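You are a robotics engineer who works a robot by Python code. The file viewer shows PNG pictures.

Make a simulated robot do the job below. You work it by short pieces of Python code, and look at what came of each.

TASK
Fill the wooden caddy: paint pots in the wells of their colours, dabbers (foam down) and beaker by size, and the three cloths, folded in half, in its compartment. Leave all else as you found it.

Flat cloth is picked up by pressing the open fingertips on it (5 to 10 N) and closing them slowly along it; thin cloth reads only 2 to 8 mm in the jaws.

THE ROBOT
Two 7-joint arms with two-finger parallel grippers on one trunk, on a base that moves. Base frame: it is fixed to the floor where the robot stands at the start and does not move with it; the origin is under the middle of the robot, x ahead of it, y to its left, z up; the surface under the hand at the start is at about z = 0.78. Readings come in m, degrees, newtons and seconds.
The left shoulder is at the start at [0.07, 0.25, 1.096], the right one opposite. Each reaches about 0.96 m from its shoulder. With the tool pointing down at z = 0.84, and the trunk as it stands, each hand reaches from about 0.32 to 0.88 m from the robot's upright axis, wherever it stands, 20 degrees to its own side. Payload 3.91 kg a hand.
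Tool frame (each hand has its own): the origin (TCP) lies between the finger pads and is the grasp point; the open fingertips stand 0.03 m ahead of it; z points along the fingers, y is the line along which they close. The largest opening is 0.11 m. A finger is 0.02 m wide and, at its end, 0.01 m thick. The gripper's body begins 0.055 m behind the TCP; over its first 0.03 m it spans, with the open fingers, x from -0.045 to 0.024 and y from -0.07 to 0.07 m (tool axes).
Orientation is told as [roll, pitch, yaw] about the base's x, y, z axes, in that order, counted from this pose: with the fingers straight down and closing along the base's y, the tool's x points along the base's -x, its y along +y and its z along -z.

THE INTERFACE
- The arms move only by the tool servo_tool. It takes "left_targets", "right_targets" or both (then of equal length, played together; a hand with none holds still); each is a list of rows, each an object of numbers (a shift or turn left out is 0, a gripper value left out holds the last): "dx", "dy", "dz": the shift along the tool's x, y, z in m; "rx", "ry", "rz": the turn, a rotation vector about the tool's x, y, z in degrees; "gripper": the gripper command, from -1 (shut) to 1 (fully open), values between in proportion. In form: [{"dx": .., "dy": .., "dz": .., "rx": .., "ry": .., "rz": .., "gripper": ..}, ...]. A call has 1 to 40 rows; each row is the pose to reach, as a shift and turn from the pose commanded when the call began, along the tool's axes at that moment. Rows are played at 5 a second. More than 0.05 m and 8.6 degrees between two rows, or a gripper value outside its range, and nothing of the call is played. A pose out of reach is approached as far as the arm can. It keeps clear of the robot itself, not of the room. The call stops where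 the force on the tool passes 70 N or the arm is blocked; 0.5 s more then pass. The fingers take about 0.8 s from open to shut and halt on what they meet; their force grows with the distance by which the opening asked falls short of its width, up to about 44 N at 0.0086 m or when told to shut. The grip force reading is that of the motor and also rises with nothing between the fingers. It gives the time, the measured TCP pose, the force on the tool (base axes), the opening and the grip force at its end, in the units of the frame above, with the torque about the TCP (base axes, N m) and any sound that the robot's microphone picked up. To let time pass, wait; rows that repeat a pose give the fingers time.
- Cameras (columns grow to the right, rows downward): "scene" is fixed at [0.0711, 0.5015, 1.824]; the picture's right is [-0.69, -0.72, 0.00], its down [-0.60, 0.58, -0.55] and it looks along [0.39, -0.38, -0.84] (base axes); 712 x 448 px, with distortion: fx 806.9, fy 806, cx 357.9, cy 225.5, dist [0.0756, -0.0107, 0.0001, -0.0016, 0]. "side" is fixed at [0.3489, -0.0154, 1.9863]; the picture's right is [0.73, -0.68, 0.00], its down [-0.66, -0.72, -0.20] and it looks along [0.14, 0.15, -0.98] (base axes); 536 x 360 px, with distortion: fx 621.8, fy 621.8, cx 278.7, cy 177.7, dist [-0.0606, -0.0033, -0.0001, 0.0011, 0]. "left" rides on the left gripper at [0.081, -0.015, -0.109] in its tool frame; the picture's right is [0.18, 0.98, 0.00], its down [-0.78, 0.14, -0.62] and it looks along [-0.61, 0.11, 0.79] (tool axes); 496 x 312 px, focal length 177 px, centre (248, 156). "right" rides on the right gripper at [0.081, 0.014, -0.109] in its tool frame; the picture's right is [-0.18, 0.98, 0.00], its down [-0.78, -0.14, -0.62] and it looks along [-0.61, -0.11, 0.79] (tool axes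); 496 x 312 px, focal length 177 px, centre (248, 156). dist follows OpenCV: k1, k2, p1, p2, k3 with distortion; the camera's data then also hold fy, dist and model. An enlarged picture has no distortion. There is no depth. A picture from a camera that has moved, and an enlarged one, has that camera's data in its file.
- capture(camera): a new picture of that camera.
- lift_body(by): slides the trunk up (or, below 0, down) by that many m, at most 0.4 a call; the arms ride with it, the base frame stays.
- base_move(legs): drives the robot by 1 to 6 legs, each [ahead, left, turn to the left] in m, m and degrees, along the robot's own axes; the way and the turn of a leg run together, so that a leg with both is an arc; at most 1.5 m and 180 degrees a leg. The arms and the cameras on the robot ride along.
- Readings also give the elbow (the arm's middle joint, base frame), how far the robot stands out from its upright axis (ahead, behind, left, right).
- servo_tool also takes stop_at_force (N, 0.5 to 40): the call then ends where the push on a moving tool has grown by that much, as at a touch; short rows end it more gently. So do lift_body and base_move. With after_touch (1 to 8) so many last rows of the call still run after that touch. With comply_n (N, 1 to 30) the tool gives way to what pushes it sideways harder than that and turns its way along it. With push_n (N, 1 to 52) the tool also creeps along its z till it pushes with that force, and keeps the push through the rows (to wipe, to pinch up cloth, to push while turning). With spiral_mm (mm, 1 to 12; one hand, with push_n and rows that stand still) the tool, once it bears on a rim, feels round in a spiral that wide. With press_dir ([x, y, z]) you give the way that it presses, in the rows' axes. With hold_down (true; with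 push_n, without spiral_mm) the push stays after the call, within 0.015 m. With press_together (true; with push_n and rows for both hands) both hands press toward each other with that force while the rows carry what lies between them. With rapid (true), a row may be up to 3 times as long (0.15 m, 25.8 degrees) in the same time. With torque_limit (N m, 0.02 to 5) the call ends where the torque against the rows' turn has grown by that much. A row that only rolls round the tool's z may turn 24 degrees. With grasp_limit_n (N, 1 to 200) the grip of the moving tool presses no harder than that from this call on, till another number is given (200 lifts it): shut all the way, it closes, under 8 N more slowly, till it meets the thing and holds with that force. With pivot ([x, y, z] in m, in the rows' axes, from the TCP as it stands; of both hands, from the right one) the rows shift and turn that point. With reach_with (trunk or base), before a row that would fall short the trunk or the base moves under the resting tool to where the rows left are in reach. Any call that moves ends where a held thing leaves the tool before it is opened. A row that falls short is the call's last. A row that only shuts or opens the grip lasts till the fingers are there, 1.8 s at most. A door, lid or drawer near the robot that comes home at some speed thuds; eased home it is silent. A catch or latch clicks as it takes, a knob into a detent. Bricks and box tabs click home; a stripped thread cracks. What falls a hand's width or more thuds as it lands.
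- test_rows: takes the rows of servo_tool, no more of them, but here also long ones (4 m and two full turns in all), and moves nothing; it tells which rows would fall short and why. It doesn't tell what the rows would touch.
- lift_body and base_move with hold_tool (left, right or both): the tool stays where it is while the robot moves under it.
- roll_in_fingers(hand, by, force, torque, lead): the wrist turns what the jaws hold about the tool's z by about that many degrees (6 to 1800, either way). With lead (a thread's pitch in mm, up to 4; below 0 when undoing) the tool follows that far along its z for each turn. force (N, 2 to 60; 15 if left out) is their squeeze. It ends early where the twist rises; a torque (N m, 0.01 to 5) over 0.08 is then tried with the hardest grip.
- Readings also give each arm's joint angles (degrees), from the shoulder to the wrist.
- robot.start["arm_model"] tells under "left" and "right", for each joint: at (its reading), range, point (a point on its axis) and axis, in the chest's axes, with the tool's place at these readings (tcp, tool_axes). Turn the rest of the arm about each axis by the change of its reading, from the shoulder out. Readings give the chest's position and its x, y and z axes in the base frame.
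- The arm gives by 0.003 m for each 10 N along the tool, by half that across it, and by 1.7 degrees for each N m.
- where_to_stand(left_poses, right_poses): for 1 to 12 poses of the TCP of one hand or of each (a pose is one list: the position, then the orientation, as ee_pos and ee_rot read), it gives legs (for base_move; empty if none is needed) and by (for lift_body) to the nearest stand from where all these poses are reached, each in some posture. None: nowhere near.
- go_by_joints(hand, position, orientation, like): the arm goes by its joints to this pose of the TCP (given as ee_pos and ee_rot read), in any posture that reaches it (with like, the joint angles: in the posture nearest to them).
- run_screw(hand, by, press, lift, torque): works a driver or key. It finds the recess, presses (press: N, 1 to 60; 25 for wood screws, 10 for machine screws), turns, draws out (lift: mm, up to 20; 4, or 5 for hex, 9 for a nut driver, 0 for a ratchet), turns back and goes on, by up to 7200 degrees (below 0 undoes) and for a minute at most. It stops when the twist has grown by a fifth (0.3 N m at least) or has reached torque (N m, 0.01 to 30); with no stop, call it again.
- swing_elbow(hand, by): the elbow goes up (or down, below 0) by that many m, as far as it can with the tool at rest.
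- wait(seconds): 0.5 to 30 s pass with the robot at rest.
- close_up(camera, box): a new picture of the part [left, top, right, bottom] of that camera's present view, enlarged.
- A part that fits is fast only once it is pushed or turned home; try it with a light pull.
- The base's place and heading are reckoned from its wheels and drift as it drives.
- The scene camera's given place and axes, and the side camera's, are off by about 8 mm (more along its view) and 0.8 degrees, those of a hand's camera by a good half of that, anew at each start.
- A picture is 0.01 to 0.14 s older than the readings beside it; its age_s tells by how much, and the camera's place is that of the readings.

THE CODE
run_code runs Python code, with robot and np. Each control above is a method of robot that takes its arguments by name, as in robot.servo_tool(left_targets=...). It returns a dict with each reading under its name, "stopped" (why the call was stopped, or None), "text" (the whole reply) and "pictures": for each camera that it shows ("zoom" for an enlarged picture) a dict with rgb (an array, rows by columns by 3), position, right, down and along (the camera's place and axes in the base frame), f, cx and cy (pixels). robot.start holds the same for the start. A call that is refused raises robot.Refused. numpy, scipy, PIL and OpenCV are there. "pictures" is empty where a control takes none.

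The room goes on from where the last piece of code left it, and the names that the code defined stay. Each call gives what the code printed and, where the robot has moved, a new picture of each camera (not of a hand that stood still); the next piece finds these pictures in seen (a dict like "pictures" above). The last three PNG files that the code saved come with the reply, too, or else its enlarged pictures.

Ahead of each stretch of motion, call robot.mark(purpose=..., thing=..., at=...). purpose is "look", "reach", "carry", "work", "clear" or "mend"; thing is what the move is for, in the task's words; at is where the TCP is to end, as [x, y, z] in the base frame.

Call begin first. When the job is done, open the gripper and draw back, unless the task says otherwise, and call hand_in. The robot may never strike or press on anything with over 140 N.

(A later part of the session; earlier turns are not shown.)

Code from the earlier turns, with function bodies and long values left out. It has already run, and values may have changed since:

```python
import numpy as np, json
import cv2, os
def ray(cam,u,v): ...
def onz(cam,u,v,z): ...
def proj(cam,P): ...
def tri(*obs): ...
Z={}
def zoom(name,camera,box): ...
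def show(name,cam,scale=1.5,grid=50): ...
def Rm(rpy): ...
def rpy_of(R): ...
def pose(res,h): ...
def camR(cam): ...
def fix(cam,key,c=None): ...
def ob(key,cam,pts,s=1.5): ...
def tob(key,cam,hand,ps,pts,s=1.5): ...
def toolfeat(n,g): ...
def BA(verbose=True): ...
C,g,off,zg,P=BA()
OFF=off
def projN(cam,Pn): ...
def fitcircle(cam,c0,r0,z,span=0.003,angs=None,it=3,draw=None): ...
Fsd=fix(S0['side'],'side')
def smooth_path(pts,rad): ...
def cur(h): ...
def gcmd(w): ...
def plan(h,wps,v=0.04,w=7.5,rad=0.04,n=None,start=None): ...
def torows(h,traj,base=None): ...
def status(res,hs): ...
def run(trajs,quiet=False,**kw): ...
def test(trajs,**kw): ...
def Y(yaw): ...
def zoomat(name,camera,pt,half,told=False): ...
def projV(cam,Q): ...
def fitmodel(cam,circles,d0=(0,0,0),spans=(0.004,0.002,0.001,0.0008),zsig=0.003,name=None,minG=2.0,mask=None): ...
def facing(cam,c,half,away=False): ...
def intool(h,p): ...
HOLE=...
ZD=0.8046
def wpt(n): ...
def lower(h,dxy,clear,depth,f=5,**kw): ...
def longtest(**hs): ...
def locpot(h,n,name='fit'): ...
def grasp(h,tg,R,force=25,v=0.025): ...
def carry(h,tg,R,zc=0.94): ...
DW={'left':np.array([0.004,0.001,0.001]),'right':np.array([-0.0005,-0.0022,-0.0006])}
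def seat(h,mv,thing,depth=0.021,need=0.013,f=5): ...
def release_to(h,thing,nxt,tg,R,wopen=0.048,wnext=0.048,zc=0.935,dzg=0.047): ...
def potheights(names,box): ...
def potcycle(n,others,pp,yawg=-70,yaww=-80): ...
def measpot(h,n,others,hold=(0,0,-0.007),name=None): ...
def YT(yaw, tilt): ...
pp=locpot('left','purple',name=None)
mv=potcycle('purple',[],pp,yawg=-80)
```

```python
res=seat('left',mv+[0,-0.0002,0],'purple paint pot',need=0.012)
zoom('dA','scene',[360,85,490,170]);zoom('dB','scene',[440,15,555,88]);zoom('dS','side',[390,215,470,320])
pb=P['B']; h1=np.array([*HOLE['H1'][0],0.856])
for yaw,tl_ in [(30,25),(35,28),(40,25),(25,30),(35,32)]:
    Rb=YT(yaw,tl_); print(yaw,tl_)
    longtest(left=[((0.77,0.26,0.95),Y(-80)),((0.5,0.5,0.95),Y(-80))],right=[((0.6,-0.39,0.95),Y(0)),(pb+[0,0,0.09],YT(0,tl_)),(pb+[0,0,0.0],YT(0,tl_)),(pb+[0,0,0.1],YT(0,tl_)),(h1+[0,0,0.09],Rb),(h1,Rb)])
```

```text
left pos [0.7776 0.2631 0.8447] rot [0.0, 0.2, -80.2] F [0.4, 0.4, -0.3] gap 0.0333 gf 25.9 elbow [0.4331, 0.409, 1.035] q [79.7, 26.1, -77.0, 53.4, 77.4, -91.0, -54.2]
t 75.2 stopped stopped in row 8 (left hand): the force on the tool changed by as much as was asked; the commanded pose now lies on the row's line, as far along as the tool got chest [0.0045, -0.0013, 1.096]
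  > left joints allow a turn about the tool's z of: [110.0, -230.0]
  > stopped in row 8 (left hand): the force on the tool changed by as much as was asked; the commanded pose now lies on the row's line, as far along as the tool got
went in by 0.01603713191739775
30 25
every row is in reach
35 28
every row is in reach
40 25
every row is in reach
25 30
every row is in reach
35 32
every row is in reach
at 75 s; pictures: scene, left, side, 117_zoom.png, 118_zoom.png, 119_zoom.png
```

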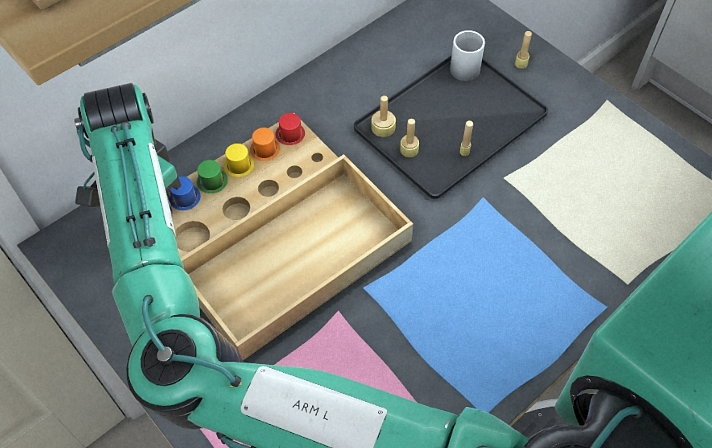

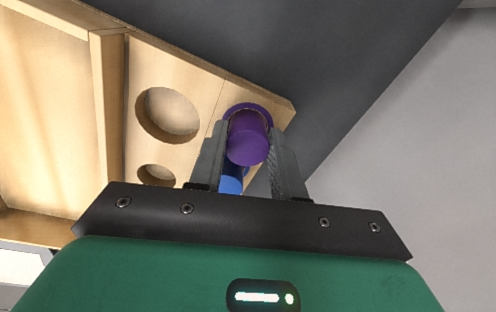

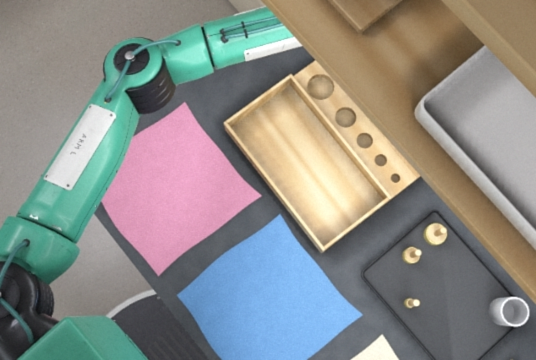

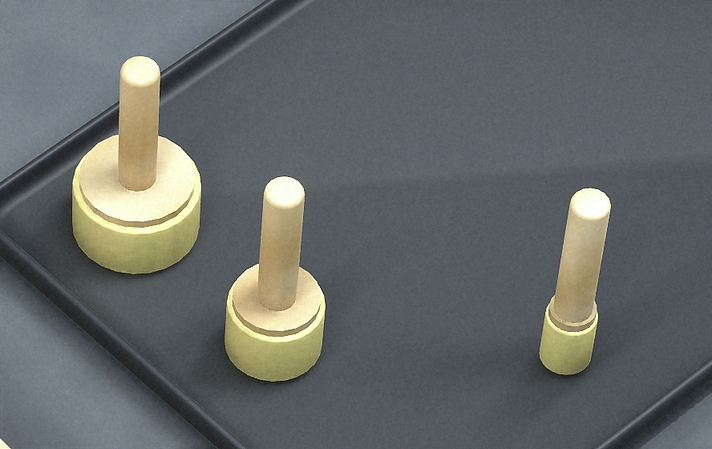

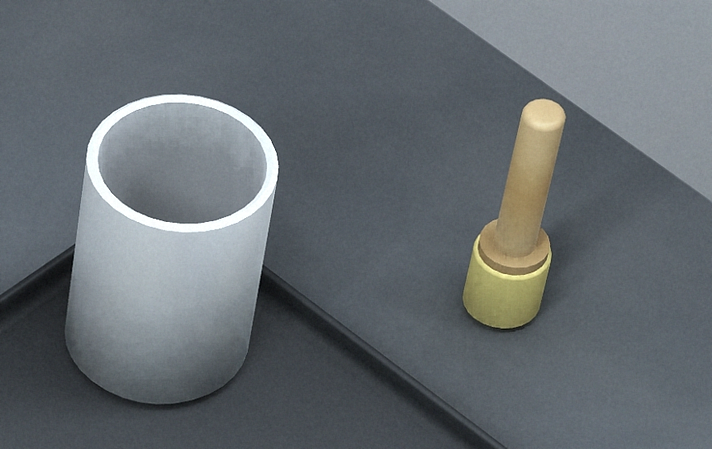

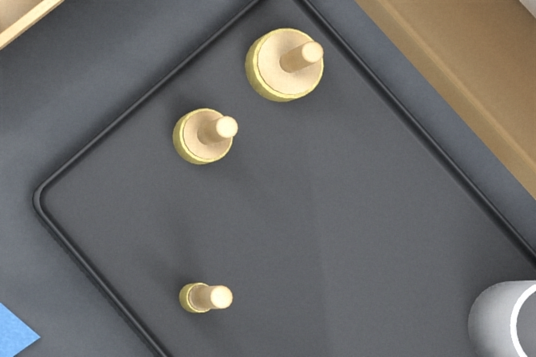

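```python
cA=fix(Z['dA'],'scene');cB=fix(Z['dB'],'scene');cS=fix(Z['dS'],'side')
for n,a_,b_ in [('D4',(140,68),(313,52)),('D3',(285,189),(227,127)),('D1',(590,201),(221,297))]:
    q,e=tri((cA,*a_),(cS,*b_)); print(n,q,e); P[n]=q
def zonaxis(cam,xy,r,z0,angs):
    c=np.array([*xy[:2],z0]); d,k,m=fitmodel(cam,[(c,r,angs(c))],zsig=0.00001,spans=(0.002,0.0012,0.0008))
    o=cam['position']; X=c+d; dirh=(X-o)[:2]; s=((c-X)[:2]@dirh)/(dirh@dirh); X2=X+s*(X-o); return round(X2[2],4),(X2-c)[:2],k,m
for n,r in [('D4',0.02),('D3',0.015),('D1',0.008)]:
    print(n,'bottom',zonaxis(cA,P[n],r,0.784,lambda c:facing(cA,c,85)),'side bottom',zonaxis(cS,P[n],r,0.784,lambda c:facing(cS,c,70)))
print('foam top',onz(cA,135,187,0.804),onz(cA,276,302,0.804),'disc',onz(cA,138,178,0.808))
print('D2',onz(cB,543,113,0.853),onz(cB,503,299,0.781), 81/cB['f']*((P['D2']-[0,0,0.07]-cB['position'])@cB['along']))
cb=fix(Z['beak'],'side');print('beaker',tri((cB,182.5,163),(cb,336,141)))
```

```text
D4 [ 0.6679 -0.1173  0.8562] [0.0001, 0.0001]
D3 [ 0.6047 -0.1146  0.8567] [0.0002, 0.0002]
D1 [ 0.5391 -0.1758  0.8565] [0.0, 0.0]
D4 bottom (np.float64(0.7829), array([-0.0001, -0.    ]), 57, 57) side bottom (np.float64(0.7837), array([0.0001, 0.0005]), 44, 47)
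D3 bottom (np.float64(0.7833), array([0., 0.]), 57, 57) side bottom (np.float64(0.7846), array([0.0001, 0.0004]), 46, 47)
D1 bottom (np.float64(0.7833), array([-0.0002, -0.0001]), 57, 57) side bottom (np.float64(0.7846), array([0.0002, 0.0002]), 45, 47)
foam top [ 0.6662 -0.1151  0.804 ] [ 0.6042 -0.1141  0.804 ] disc [ 0.6658 -0.1159  0.808 ]
D2 [ 0.6023 -0.3922  0.853 ] [ 0.6016 -0.3927  0.781 ] 0.023045725967918124
beaker (array([ 0.6608, -0.3103,  0.8494]), [0.0004, 0.0004])
at 75 s; pictures: none, as the robot has not moved
```

```python
RD={'D4':0.020,'D3':0.015,'D2':0.011,'D1':0.008}; ZB={'D4':0.783,'D3':0.783,'D1':0.783,'D2':0.7805}
P['D2']=np.array([0.6020,-0.3924,0.854])
def dbot(n): return np.array([P[n][0],P[n][1],ZB[n]])
def locdab(h,n,name='fit'):
    b=dbot(n); cam=fix(zoomat('a',h,b-OFF[h]+[0,0,0.035],45),h); top=b+[0,0,0.073]
    d,k,m=fitmodel(cam,[(b,RD[n],facing(cam,b,85)),(top,0.0056,facing(cam,b,90,True))],d0=-OFF[h],name=name,spans=(0.003,0.002,0.001,0.0008),zsig=0.001)
    print('dab shift',d,k,m,'in tool',intool(h,b+d)); return b+d
OFF['left']=-np.array([0.0028,0.0003,0.0012])
res=release_to('left','purple paint pot','largest dabber',dbot('D4')-OFF['left']+[0,0,0.118],Y(-80),wnext=0.036,zc=0.94,dzg=0.046)
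db=locdab('left','D4')
```

```text
left pos [ 0.6685 -0.1167  0.9035] rot [0.2, -0.1, -80.1] F [0.6, 0.5, 0.5] gap 0.0355 gf 0.1 elbow [0.465, 0.1958, 1.056] q [83.7, -4.9, -77.9, 56.9, 77.4, -96.7, -19.7]
t 79.2 stopped None chest [0.0042, -0.0026, 1.0946]
  > left joints allow a turn about the tool's z of: [150.0, -200.0]
dab shift [0.0017 0.0013 0.0013] 116 117 in tool [0.0007 0.0009 0.1192]
at 79 s; pictures: scene, left, side, fit.png
```

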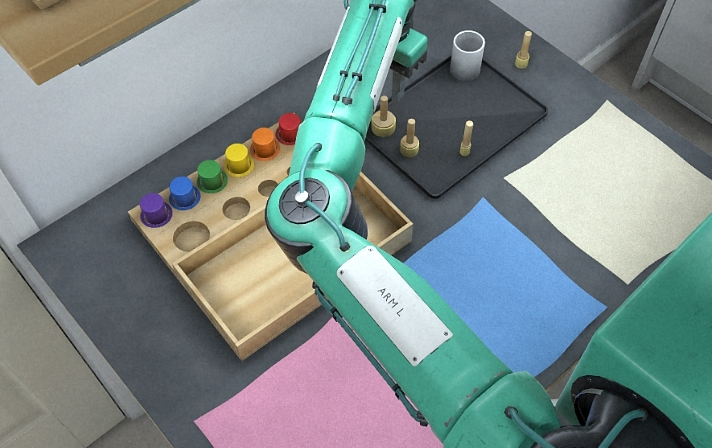

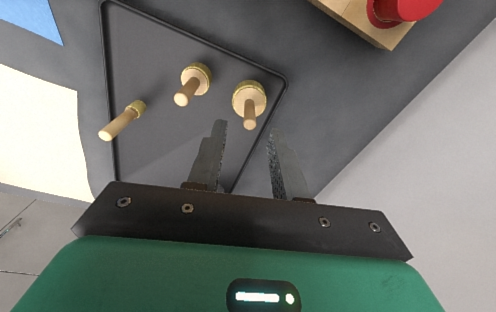

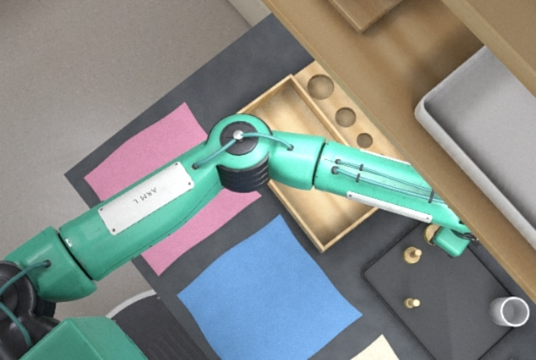

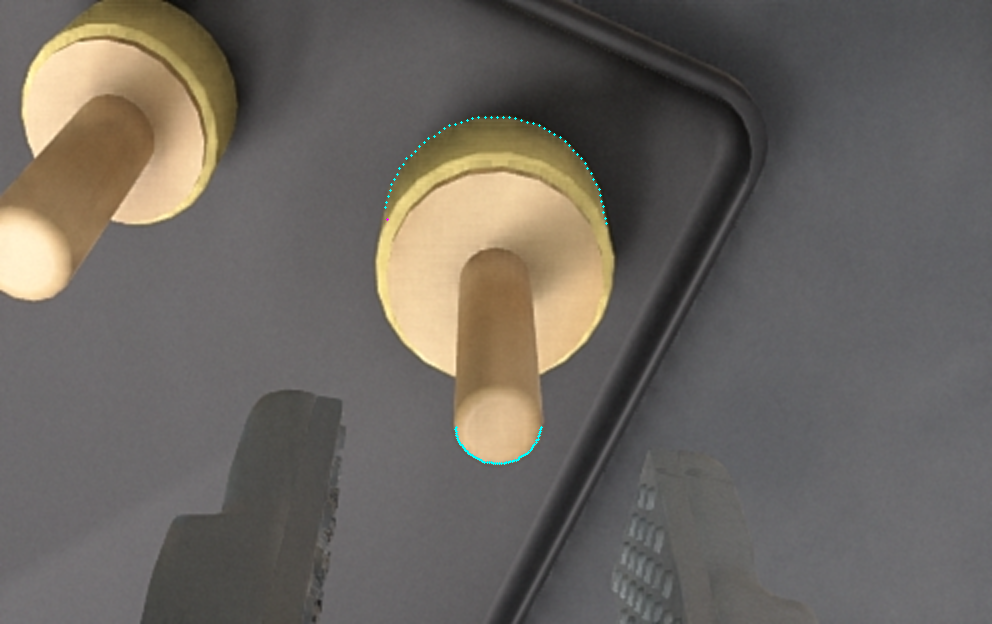

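```python
def hpt(n): return np.array([*HOLE[n][0],ZD])
def measdab(h,n,hn,extra,hold,name='fit'):
    p0,R=cur(h); w=hpt(hn)
    cam=fix(zoomat('a',h,w-OFF[h]+[0,0,0.02],55),h)
    cs=[(w,HOLE[hn][1],facing(cam,w,75))]+[(hpt(o),HOLE[o][1],None) if o in HOLE else (wpt(o),0.024,None) for o in extra]
    dw,k,m=fitmodel(cam,cs,d0=DW[h],name=name+'1',spans=(0.003,0.002,0.001,0.0008),zsig=0.0005);print('hole',dw,k,m)
    bot=p0+hold
    dp,k,m=fitmodel(cam,[(bot,RD[n],facing(cam,bot,85))],zsig=0.0001,name=name+'2',spans=(0.003,0.0015,0.001));print('dab',dp,k,m)
    mv=w+dw-(bot+dp); print('move',mv); DW[h]=dw; return mv
def dabcycle(h,n,hn,extra,db,Rg,Rw,label):
    res=grasp(h,db+[0,0,0.072],Rg,force=20)
    assert 0.008<res[h+'_finger_gap']<0.014
    hold=np.array([0,0,db[2]-cur(h)[0][2]]); w=hpt(hn)+DW[h]
    robot.mark(purpose='carry',thing=label,at=[w[0],w[1],0.86])
    res=carry(h,(w[0],w[1],w[2]+0.016-hold[2]),Rw,zc=0.95)
    return measdab(h,n,hn,extra,hold)
mv=dabcycle('left','D4','H2',['H1'],db,Y(-80),Y(-85),'largest dabber')
```

```text
left pos [ 0.6697 -0.1158  0.8557] rot [-0.3, 0.0, -80.1] F [0.4, 0.6, 0.3] gap 0.0115 gf 17.4 elbow [0.461, 0.1949, 1.0289] q [79.9, -5.1, -79.1, 55.6, 75.1, -93.7, -20.8]
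t 81.8 stopped None chest [0.0042, -0.0026, 1.0946]
  > left joints allow a turn about the tool's z of: [150.0, -200.0]
left pos [0.7014 0.1686 0.8922] rot [0.0, 0.3, -85.1] F [0.4, 0.3, 0.0] gap 0.0115 gf 16.9 elbow [0.428, 0.4199, 1.0419] q [80.7, 28.0, -76.0, 75.8, 79.3, -97.2, -39.0]
t 84.8 stopped None chest [0.0042, -0.0013, 1.0952]
  > left joints allow a turn about the tool's z of: [130.0, -220.0]
hole [0.0032 0.0009 0.0002] 49 50
dab [-0.0007  0.0007  0.    ] 49 55
move [ 0.0015 -0.0001 -0.016 ]
at 85 s; pictures: scene, left, side, fit1.png, fit2.png
```

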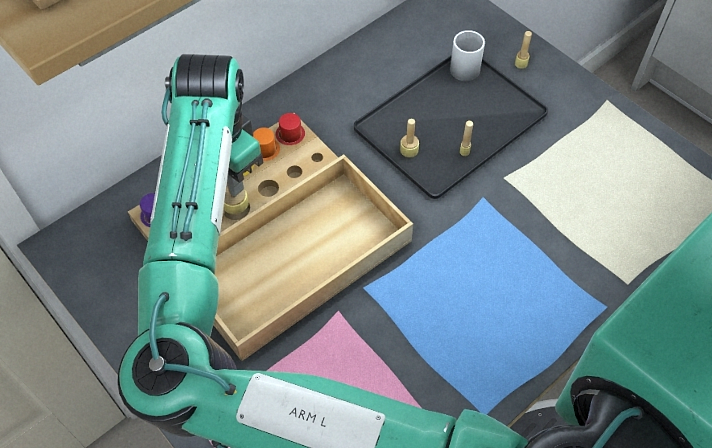

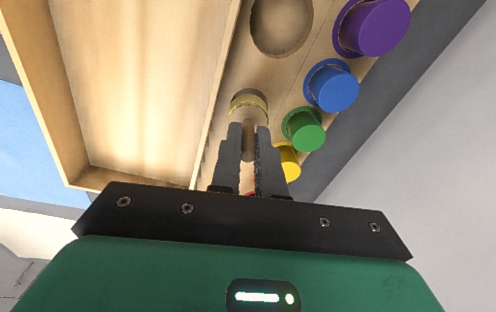

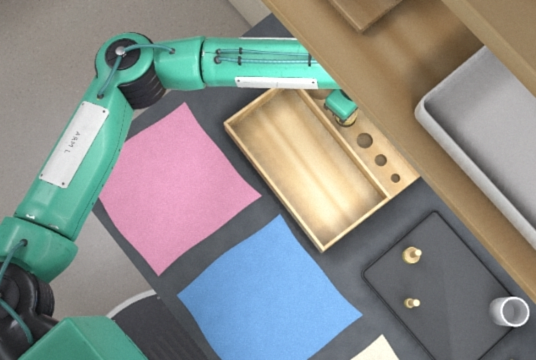

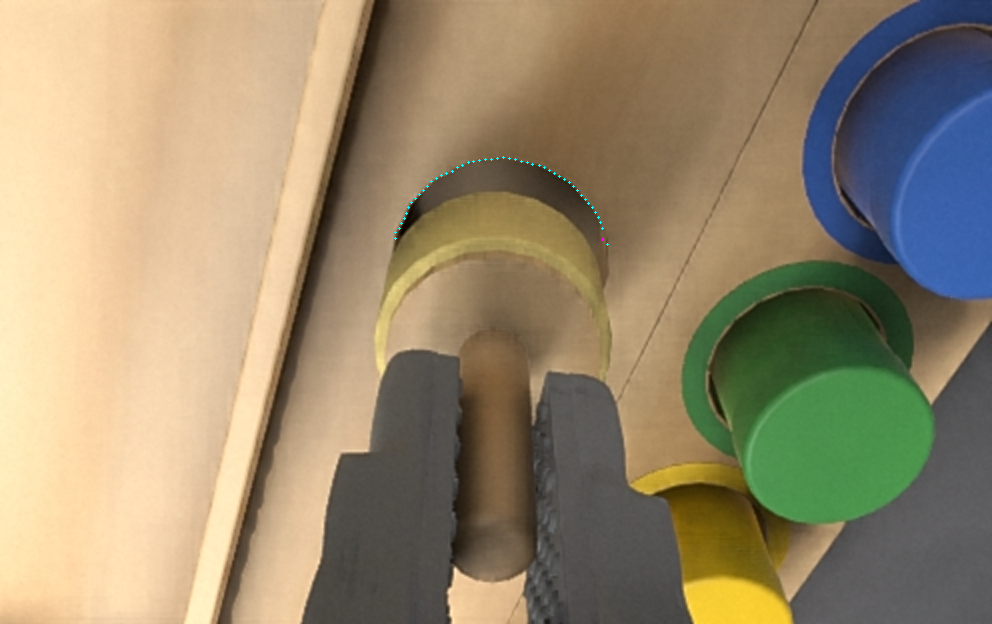

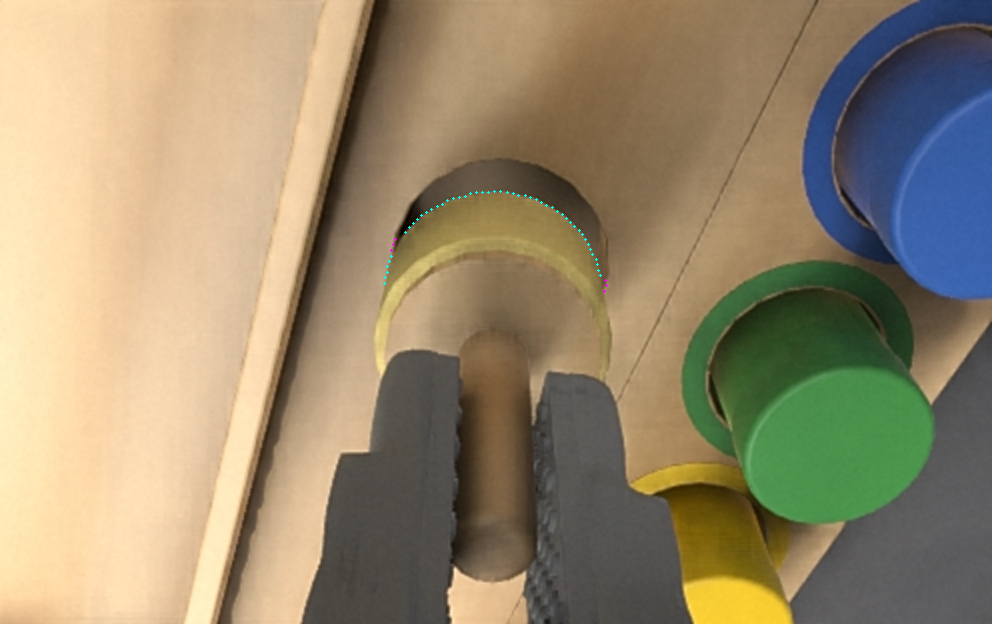

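```python
res=seat('left',mv+[-0.0002,0,0],'largest dabber',need=0.012,f=4)
zoom('pk','side',[70,90,290,290]);zoom('bl','scene',[350,185,620,425]);zoom('wh','scene',[490,90,712,295])
```

```text
left pos [0.7036 0.1679 0.86  ] rot [0.1, 0.3, -85.1] F [0.4, 0.4, 0.1] gap 0.0115 gf 16.7 elbow [0.427, 0.418, 1.0261] q [78.3, 27.6, -76.6, 74.9, 77.5, -94.8, -39.6]
t 87.1 stopped stopped in row 8 (left hand): the force on the tool changed by as much as was asked; the commanded pose now lies on the row's line, as far along as the tool got chest [0.0042, -0.0013, 1.0951]
  > left joints allow a turn about the tool's z of: [130.0, -220.0]
  > stopped in row 8 (left hand): the force on the tool changed by as much as was asked; the commanded pose now lies on the row's line, as far along as the tool got
went in by 0.016195661417113705
at 87 s; pictures: scene, left, side, 137_zoom.png, 138_zoom.png, 139_zoom.png
```

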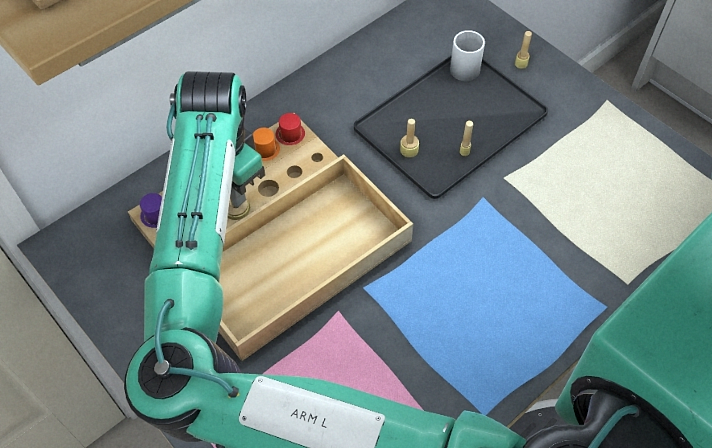

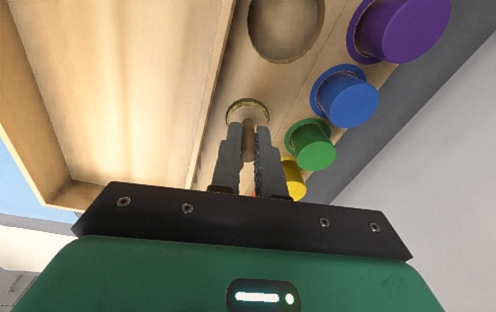

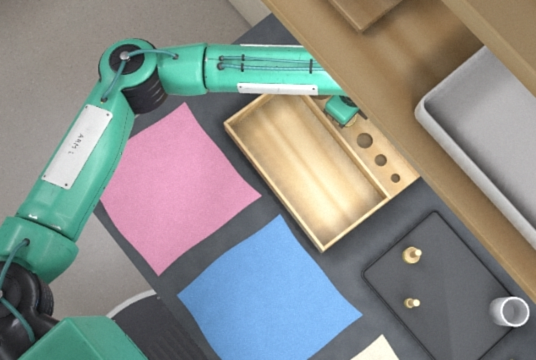

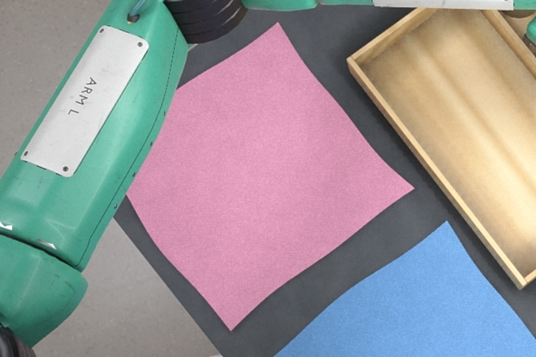

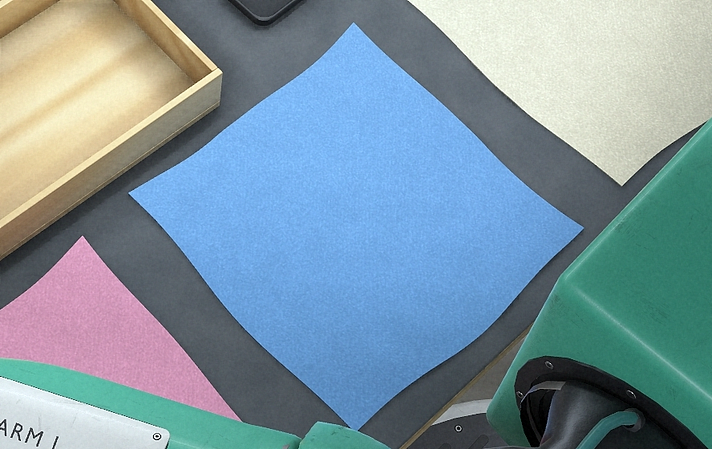

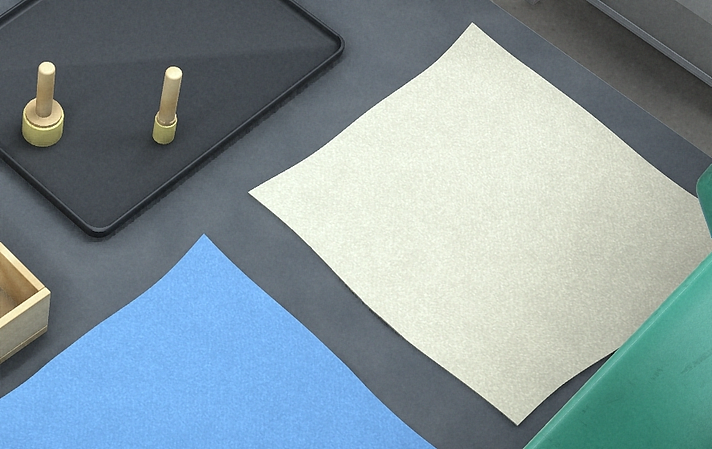

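```python
cp=fix(Z['pk'],'side');cbl=fix(Z['bl'],'scene');cw=fix(Z['wh'],'scene');ZT=0.781
CL={'pink':dict(FL=onz(cp,278,22,ZT),FR=onz(cp,415,188,ZT),NR=onz(cp,231,331,ZT),NL=onz(Fsd,84.3,177,ZT)),
'blue':dict(FL=onz(cbl,128,192,ZT),FR=onz(cbl,353,22,ZT),NR=onz(cbl,584,229,ZT),NL=onz(cbl,359,431,ZT)),
'white':dict(FL=onz(cw,248,191,ZT),FR=onz(cw,472,22,ZT),NL=onz(cw,518,425,ZT))}
CL['white']['NR']=CL['white']['NL']+CL['white']['FR']-CL['white']['FL']
for k,v in CL.items(): print(k,v)
p0,R=cur('left')
robot.mark(purpose='clear',thing='largest dabber',at=[p0[0],p0[1],0.92])
run({'left':[(p0,R,0.028)]},quiet=True)
tg=dbot('D2')-OFF['right']+[0,0,0.118]
tl=plan('left',[(p0+[0,0,0.09],None,0.028),((0.37,0.405,0.93),Y(-93),0.05)],rad=0.04)
tr=plan('right',[(tg+[0,0,0.04],Y(-15),0.036),(tg,None,None)],rad=0.04,n=len(tl))
robot.mark(purpose='reach',thing='second smallest dabber',at=list(tg-[0,0,0.046]))
res=run({'left':tl,'right':tr})
db=locdab('right','D2')
```

```text
pink {'FL': array([0.4868, 0.4156, 0.781 ]), 'FR': array([0.4735, 0.1661, 0.781 ]), 'NR': array([0.2211, 0.1834, 0.781 ]), 'NL': array([0.2364, 0.4322, 0.781 ])}
blue {'FL': array([0.4755, 0.1154, 0.781 ]), 'FR': array([ 0.4604, -0.1325,  0.781 ]), 'NR': array([ 0.2083, -0.1151,  0.781 ]), 'NL': array([0.2219, 0.1305, 0.781 ])}
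white {'FL': array([ 0.4626, -0.184 ,  0.781 ]), 'FR': array([ 0.4476, -0.4318,  0.781 ]), 'NL': array([ 0.2106, -0.167 ,  0.781 ]), 'NR': array([ 0.1956, -0.4149,  0.781 ])}
left pos [0.37   0.4044 0.9303] rot [-0.4, 0.0, -93.0] F [-0.1, -0.2, 0.2] gap 0.0492 gf 0.2 elbow [0.0918, 0.65, 1.0971] q [73.7, 89.7, -68.7, 134.3, 93.6, -93.8, -48.3]
right pos [ 0.5996 -0.395   0.8987] rot [-0.1, 0.1, -15.2] F [-0.6, -0.2, -0.2] gap 0.0363 gf 0.1 elbow [0.2819, -0.5901, 1.0889] q [87.8, 60.9, -87.8, 95.8, -91.2, 90.4, -130.0]
t 91.8 stopped None chest [0.0032, 0.0002, 1.0958]
  > left joints allow a turn about the tool's z of: [120.0, -220.0]
  > right joints allow a turn about the tool's z of: [300.0, -40.0]
dab shift [-0.0016 -0.0025 -0.0009] 117 118 in tool [-0.001   0.0005  0.1191]
at 92 s; pictures: scene, right, left, side, fit.png
```

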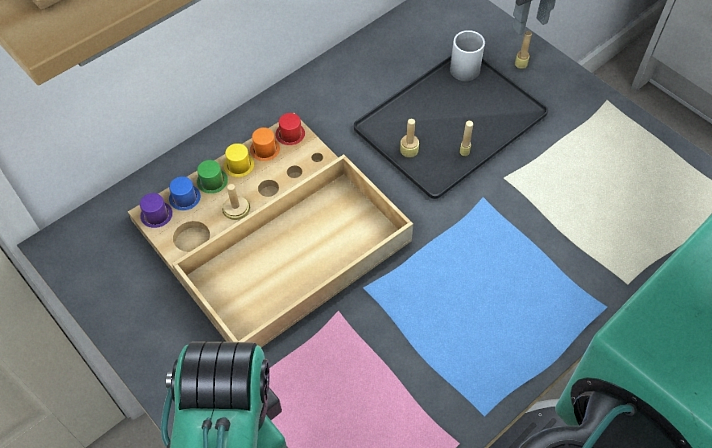

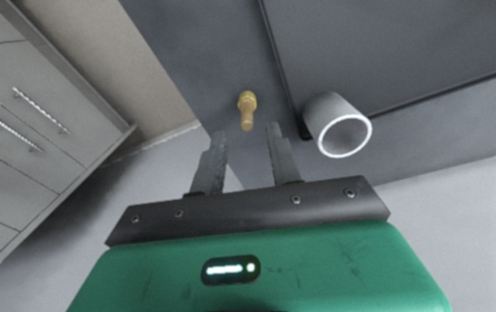

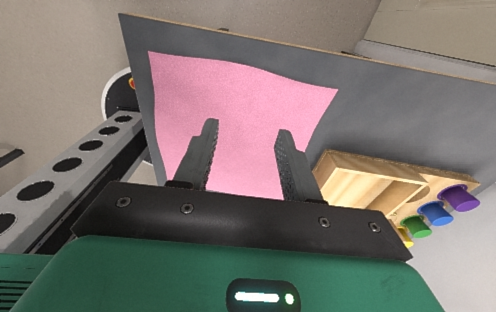

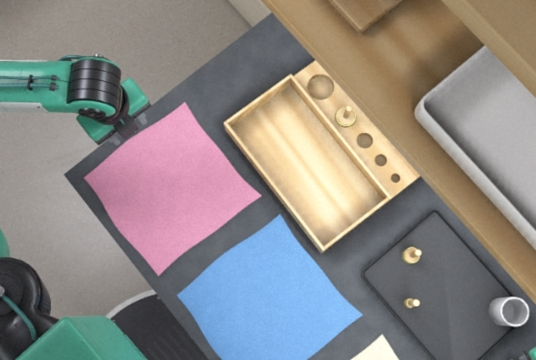

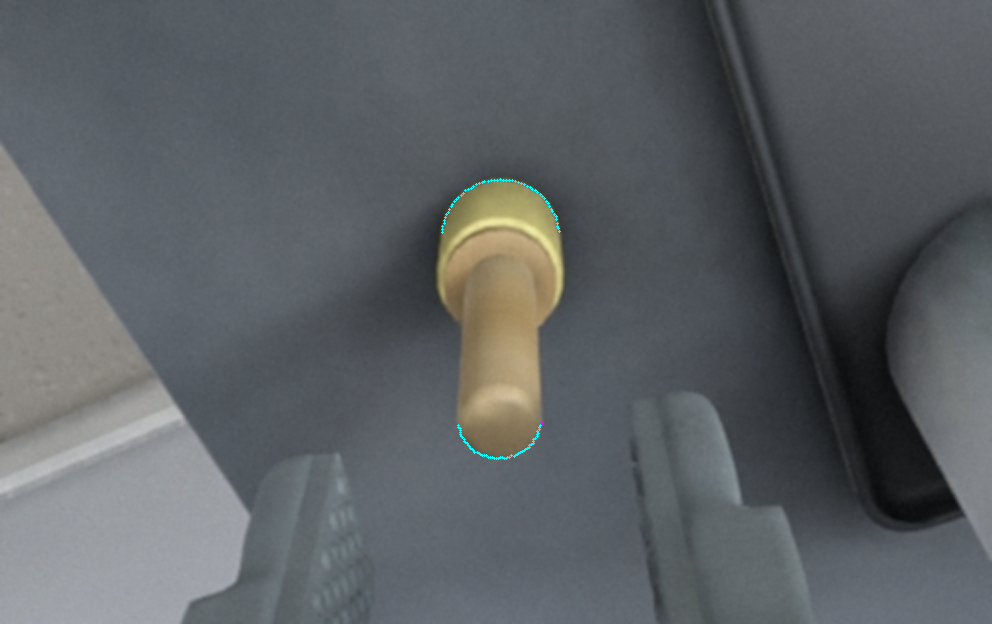

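```python
DW['right']=np.array([-0.0005,-0.0022,-0.0006])
mv=dabcycle('right','D2','H4',['H3','H5'],db,Y(-15),Y(-10),'second smallest dabber')
def scenecheck(n,hn,mv,r=None,name=None,key='scene'):
    w=hpt(hn); cs=fix(zoomat('b',key,w+[0,0,0.02],38),key); r=r or RD[n]
    dw2,k,m=fitmodel(cs,[(w,HOLE[hn][1],facing(cs,w,80))],zsig=0.00001,spans=(0.002,0.001)); 
    b=w-mv; db2,k2,m2=fitmodel(cs,[(b,r,facing(cs,b,80))],zsig=0.00001,spans=(0.002,0.001),name=name)
    print(key,'says',w+dw2-(b+db2),dw2,k,m,k2,m2)
scenecheck('D2','H4',mv,name='fit3')
```

```text
right pos [ 0.601  -0.3941  0.8513] rot [-0.1, 0.0, -14.6] F [-0.4, -0.2, -0.3] gap 0.0111 gf 18.9 elbow [0.284, -0.5879, 1.0718] q [83.5, 60.4, -88.9, 95.1, -93.8, 85.7, -130.6]
t 94.6 stopped None chest [0.0034, 0.0003, 1.0958]
  > right joints allow a turn about the tool's z of: [300.0, -40.0]
right pos [0.6908 0.0554 0.8927] rot [0.3, -0.1, -10.4] F [-0.2, -0.4, 0.1] gap 0.0111 gf 20.1 elbow [0.47, -0.2491, 1.089] q [89.0, 2.7, -89.9, 60.1, -91.1, 89.0, -112.2]
t 98.9 stopped None chest [0.0037, 0.0021, 1.0958]
  > right joints allow a turn about the tool's z of: [280.0, -50.0]
hole [-0.0007 -0.0028 -0.0004] 230 231
dab [0.0002 0.0001 0.    ] 53 54
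move [-0.0023  0.0005 -0.0168]
scene says [-0.0027  0.0012 -0.0168] [-0.0003 -0.      0.    ] 54 54 53 54
at 99 s; pictures: scene, right, side, fit1.png, fit2.png, fit3.png
```

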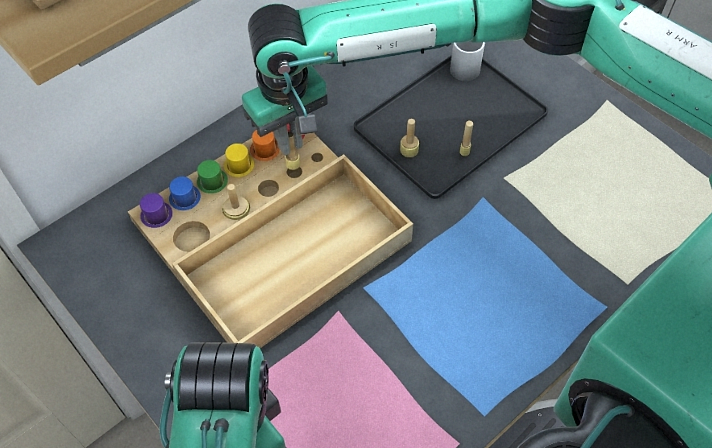

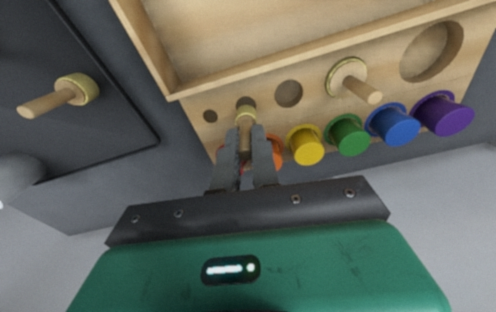

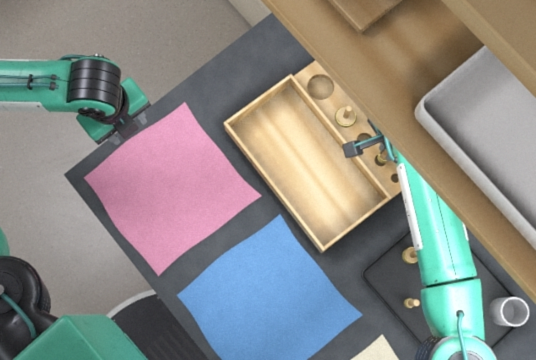

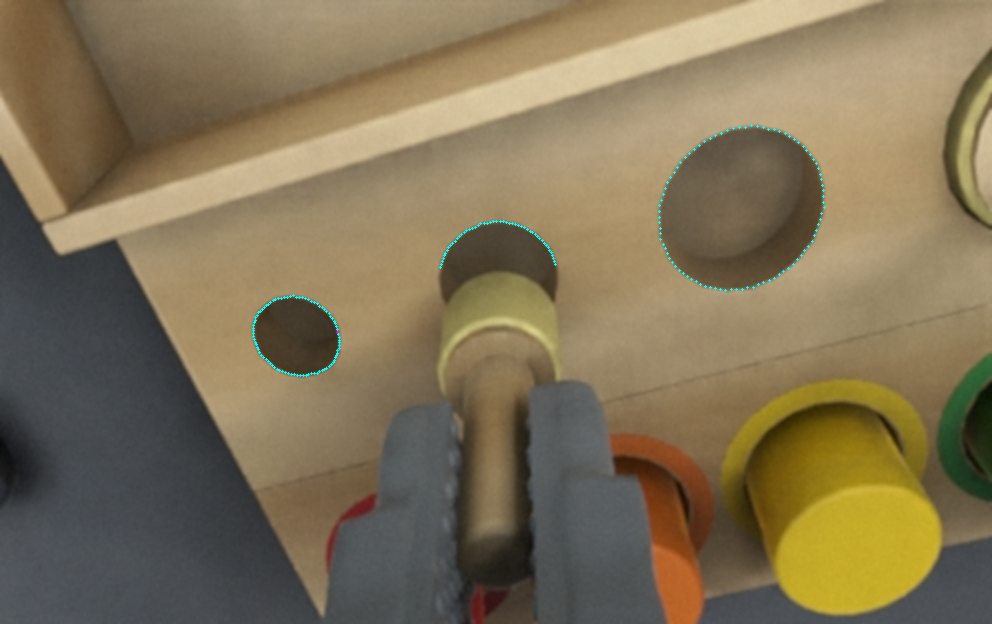

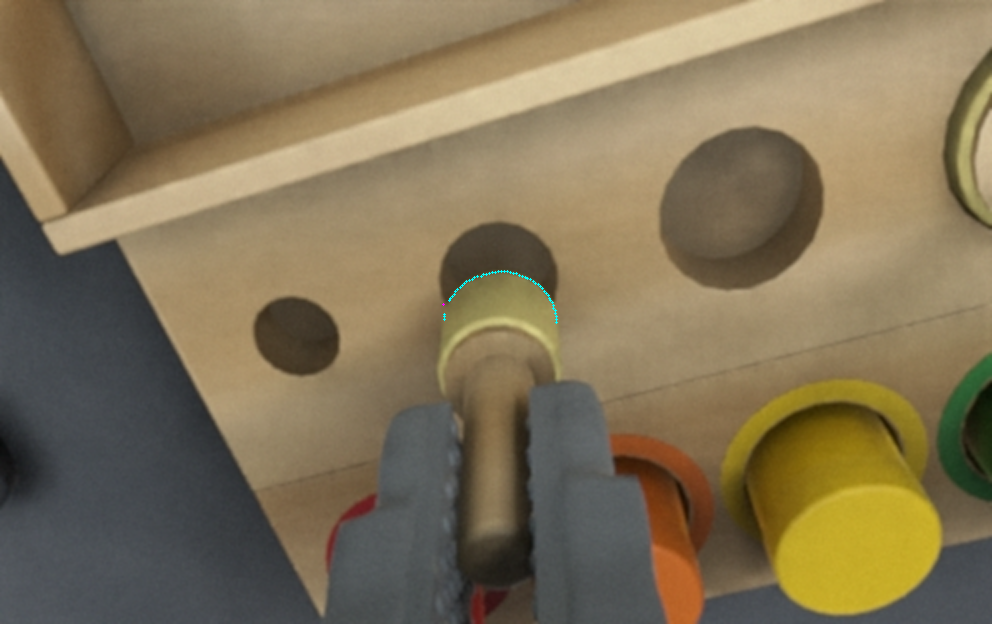

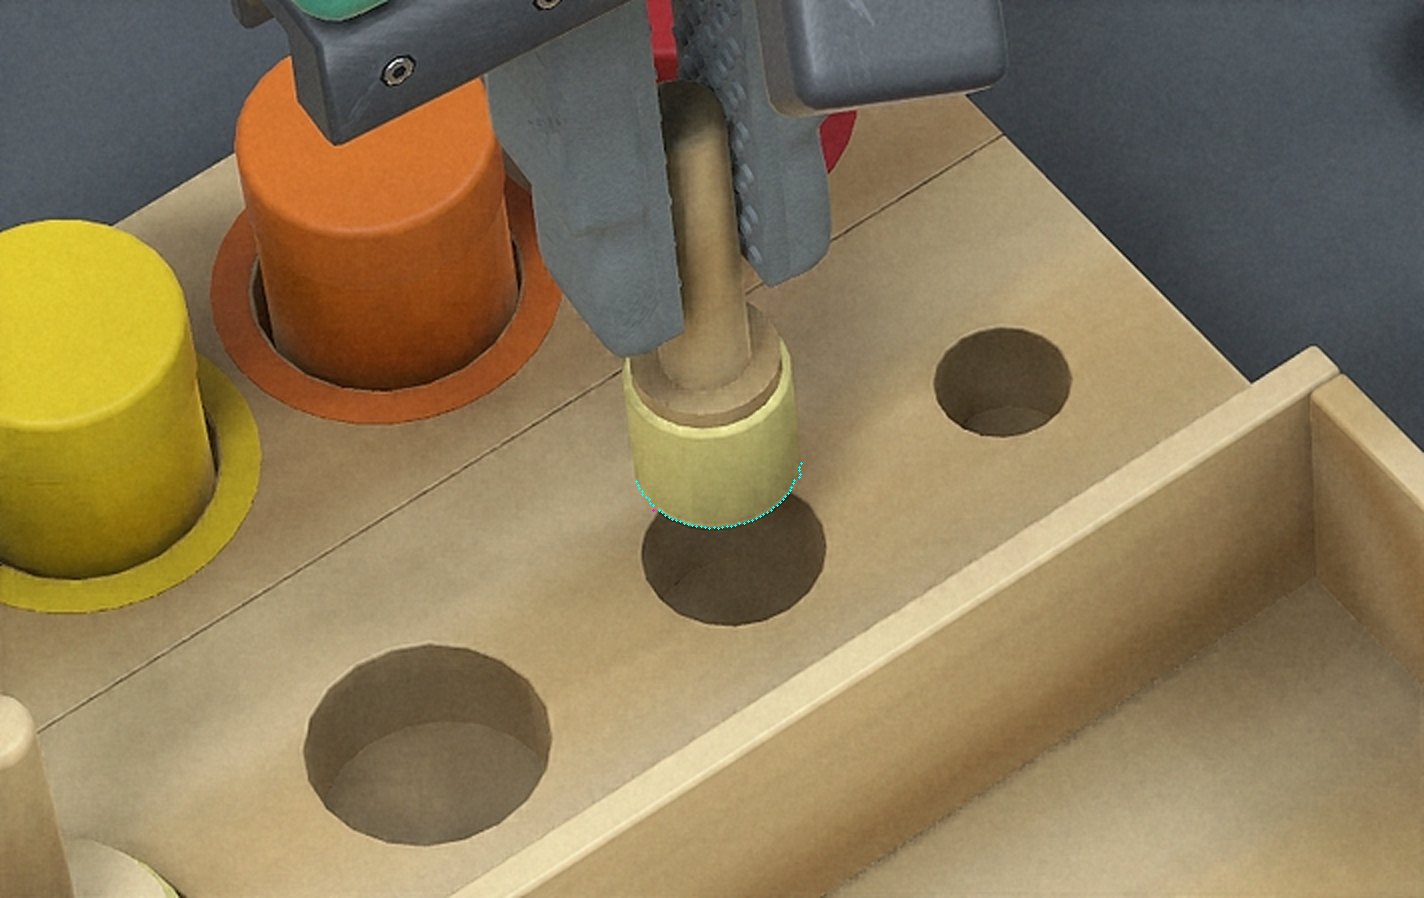

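```python
res=seat('right',np.array([-0.0021,0.0008,-0.0168]),'dabber',need=0.012,f=4)
OFF['right']=np.array([0.0014,0.0024,0.0007])
res=release_to('right','second smallest dabber','second largest dabber',dbot('D3')-OFF['right']+[0,0,0.118],Y(-10),wopen=0.026,wnext=0.036,zc=0.94,dzg=0.046)
db=locdab('right','D3',name=None)
```

```text
right pos [0.6889 0.0564 0.8586] rot [0.2, -0.1, -10.4] F [-0.6, -0.3, 0.1] gap 0.0111 gf 18.9 elbow [0.47, -0.247, 1.071] q [86.5, 2.5, -91.2, 60.0, -92.5, 86.6, -112.0]
t 101.2 stopped stopped in row 8 (right hand): the force on the tool changed by as much as was asked; the commanded pose now lies on the row's line, as far along as the tool got chest [0.0036, 0.002, 1.0958]
  > right joints allow a turn about the tool's z of: [280.0, -60.0]
  > stopped in row 8 (right hand): the force on the tool changed by as much as was asked; the commanded pose now lies on the row's line, as far along as the tool got
went in by 0.017299999999999982
right pos [ 0.6035 -0.1171  0.9007] rot [-0.2, 0.1, -9.8] F [-0.6, -0.1, 0.0] gap 0.0359 gf 0.1 elbow [0.421, -0.4422, 1.0899] q [88.9, 31.5, -89.0, 95.8, -91.0, 90.5, -106.0]
t 104.2 stopped None chest [0.0037, 0.0014, 1.0959]
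  > right joints allow a turn about the tool's z of: [280.0, -60.0]
dab shift [-0.0016 -0.0018  0.0012] 117 118 in tool [0.0003 0.001  0.1164]
at 104 s; pictures: scene, right, side, 157_zoom.png
```

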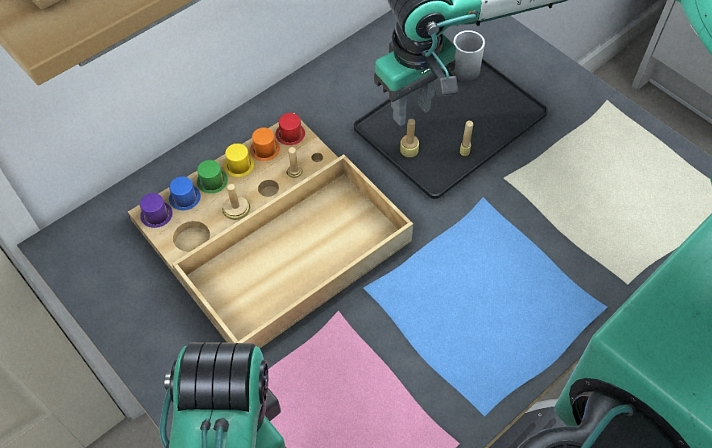

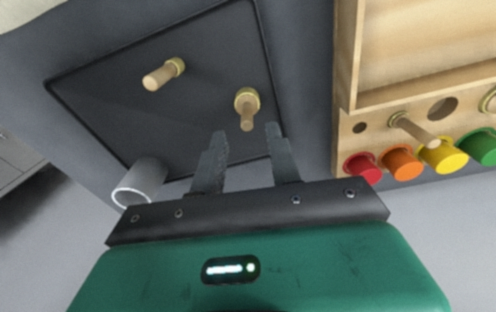

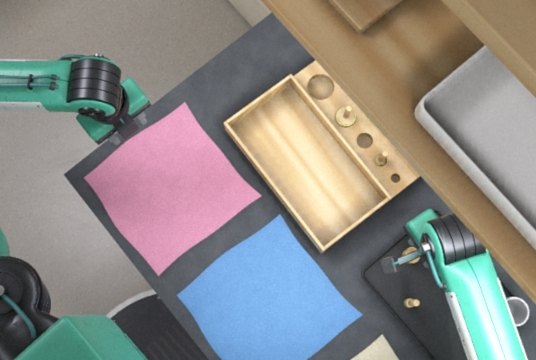

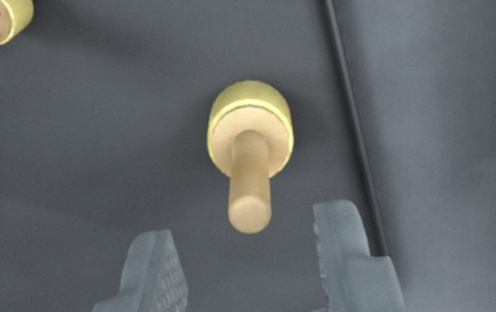

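```python
def dabcycle(h,n,hn,extra,db,Rg,Rw,label,zc=0.96):
    res=grasp(h,db+[0,0,0.072],Rg,force=20)
    assert 0.008<res[h+'_finger_gap']<0.014
    hold=np.array([0,0,db[2]-cur(h)[0][2]]); w=hpt(hn)+DW[h]
    robot.mark(purpose='carry',thing=label,at=[w[0],w[1],0.86])
    res=carry(h,(w[0],w[1],w[2]+0.016-hold[2]),Rw,zc=zc)
    return measdab(h,n,hn,extra,hold)
mv=dabcycle('right','D3','H3',[],db,Y(-10),Y(-10),'second largest dabber')
scenecheck('D3','H3',mv)
os.remove('fit1.png')
```

```text
right pos [ 0.6035 -0.1164  0.8564] rot [0.1, 0.0, -9.8] F [-0.3, -0.3, -0.5] gap 0.0115 gf 19.0 elbow [0.4208, -0.441, 1.0682] q [85.4, 31.4, -90.7, 95.3, -94.3, 87.1, -106.1]
t 107.0 stopped None chest [0.0036, 0.0013, 1.0959]
  > right joints allow a turn about the tool's z of: [280.0, -60.0]
right pos [0.6933 0.1063 0.8922] rot [-0.1, -0.1, -10.3] F [-0.4, -0.5, -0.2] gap 0.0111 gf 18.4 elbow [0.4661, -0.192, 1.0889] q [89.2, -5.5, -90.3, 50.7, -90.7, 89.2, -113.6]
t 109.8 stopped None chest [0.0039, 0.0023, 1.0944]
  > right joints allow a turn about the tool's z of: [280.0, -50.0]
hole [-0.0006 -0.0027 -0.0004] 50 51
dab [-0.0003 -0.0006 -0.    ] 54 56
move [ 0.0002  0.0002 -0.0158]
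scene says [-0.0002  0.0007 -0.0158] [-0.0003 -0.0001  0.    ] 54 54 50 53
at 110 s; pictures: scene, right, side, fit2.png
```

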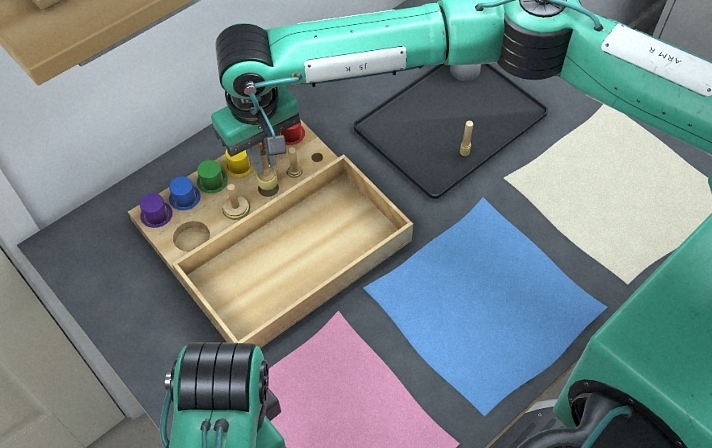

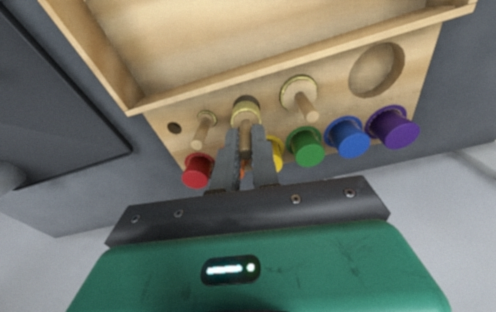

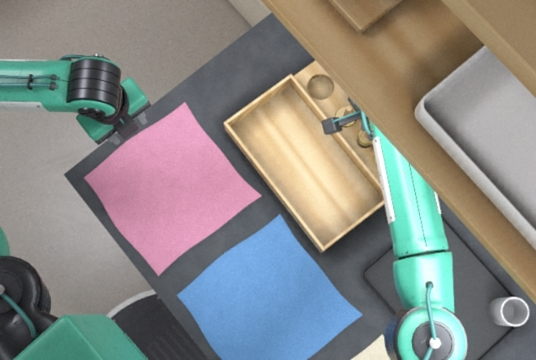

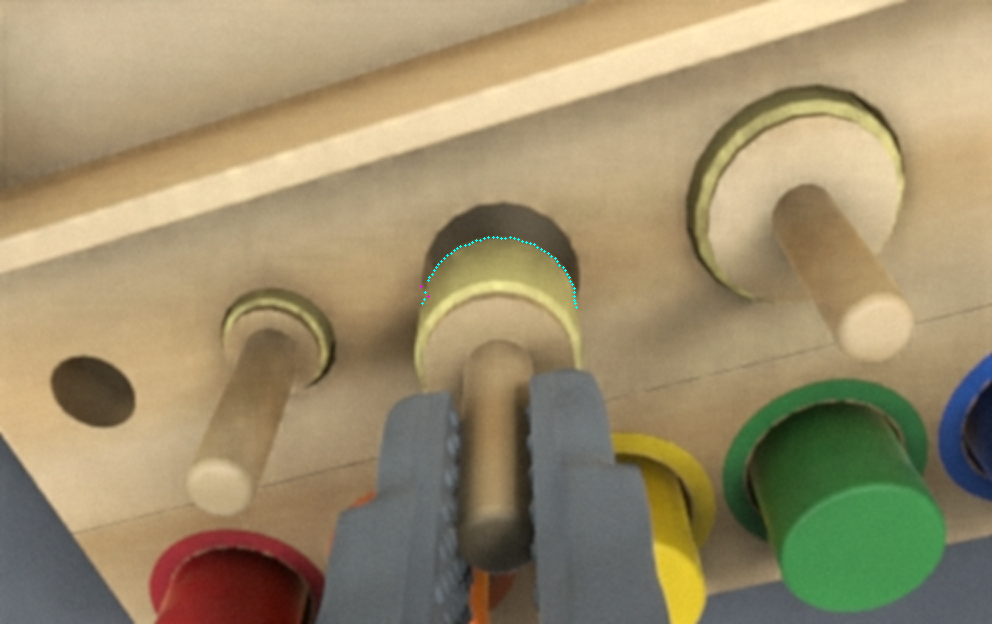

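```python
res=seat('right',np.array([0.0002,0.0007,-0.0158]),'dabber',need=0.012,f=4)
res=release_to('right','second largest dabber','smallest dabber',dbot('D1')-OFF['right']+[0,0,0.118],Y(-10),wopen=0.026,wnext=0.036,zc=0.945,dzg=0.046)
db=locdab('right','D1',name=None)
```

```text
right pos [0.694  0.1065 0.8594] rot [0.0, -0.1, -10.3] F [-0.1, -0.4, 0.0] gap 0.0111 gf 18.6 elbow [0.465, -0.1901, 1.072] q [86.8, -5.8, -91.5, 49.8, -91.9, 86.8, -114.0]
t 112.1 stopped stopped in row 8 (right hand): the force on the tool changed by as much as was asked; the commanded pose now lies on the row's line, as far along as the tool got chest [0.0039, 0.0022, 1.0943]
  > right joints allow a turn about the tool's z of: [280.0, -50.0]
  > stopped in row 8 (right hand): the force on the tool changed by as much as was asked; the commanded pose now lies on the row's line, as far along as the tool got
went in by 0.016999999999999904
right pos [ 0.5374 -0.179   0.9002] rot [-0.1, -0.2, -9.7] F [-0.7, -0.3, 0.3] gap 0.0366 gf 0.0 elbow [0.3719, -0.5131, 1.0869] q [88.3, 43.9, -88.4, 111.1, -91.2, 90.8, -103.1]
t 115.7 stopped None chest [0.0033, 0.0009, 1.0945]
  > right joints allow a turn about the tool's z of: [270.0, -60.0]
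dab shift [-0.0019 -0.0017  0.001 ] 118 118 in tool [0.0008 0.0016 0.1162]
at 116 s; pictures: scene, right, side, 170_zoom.png
```

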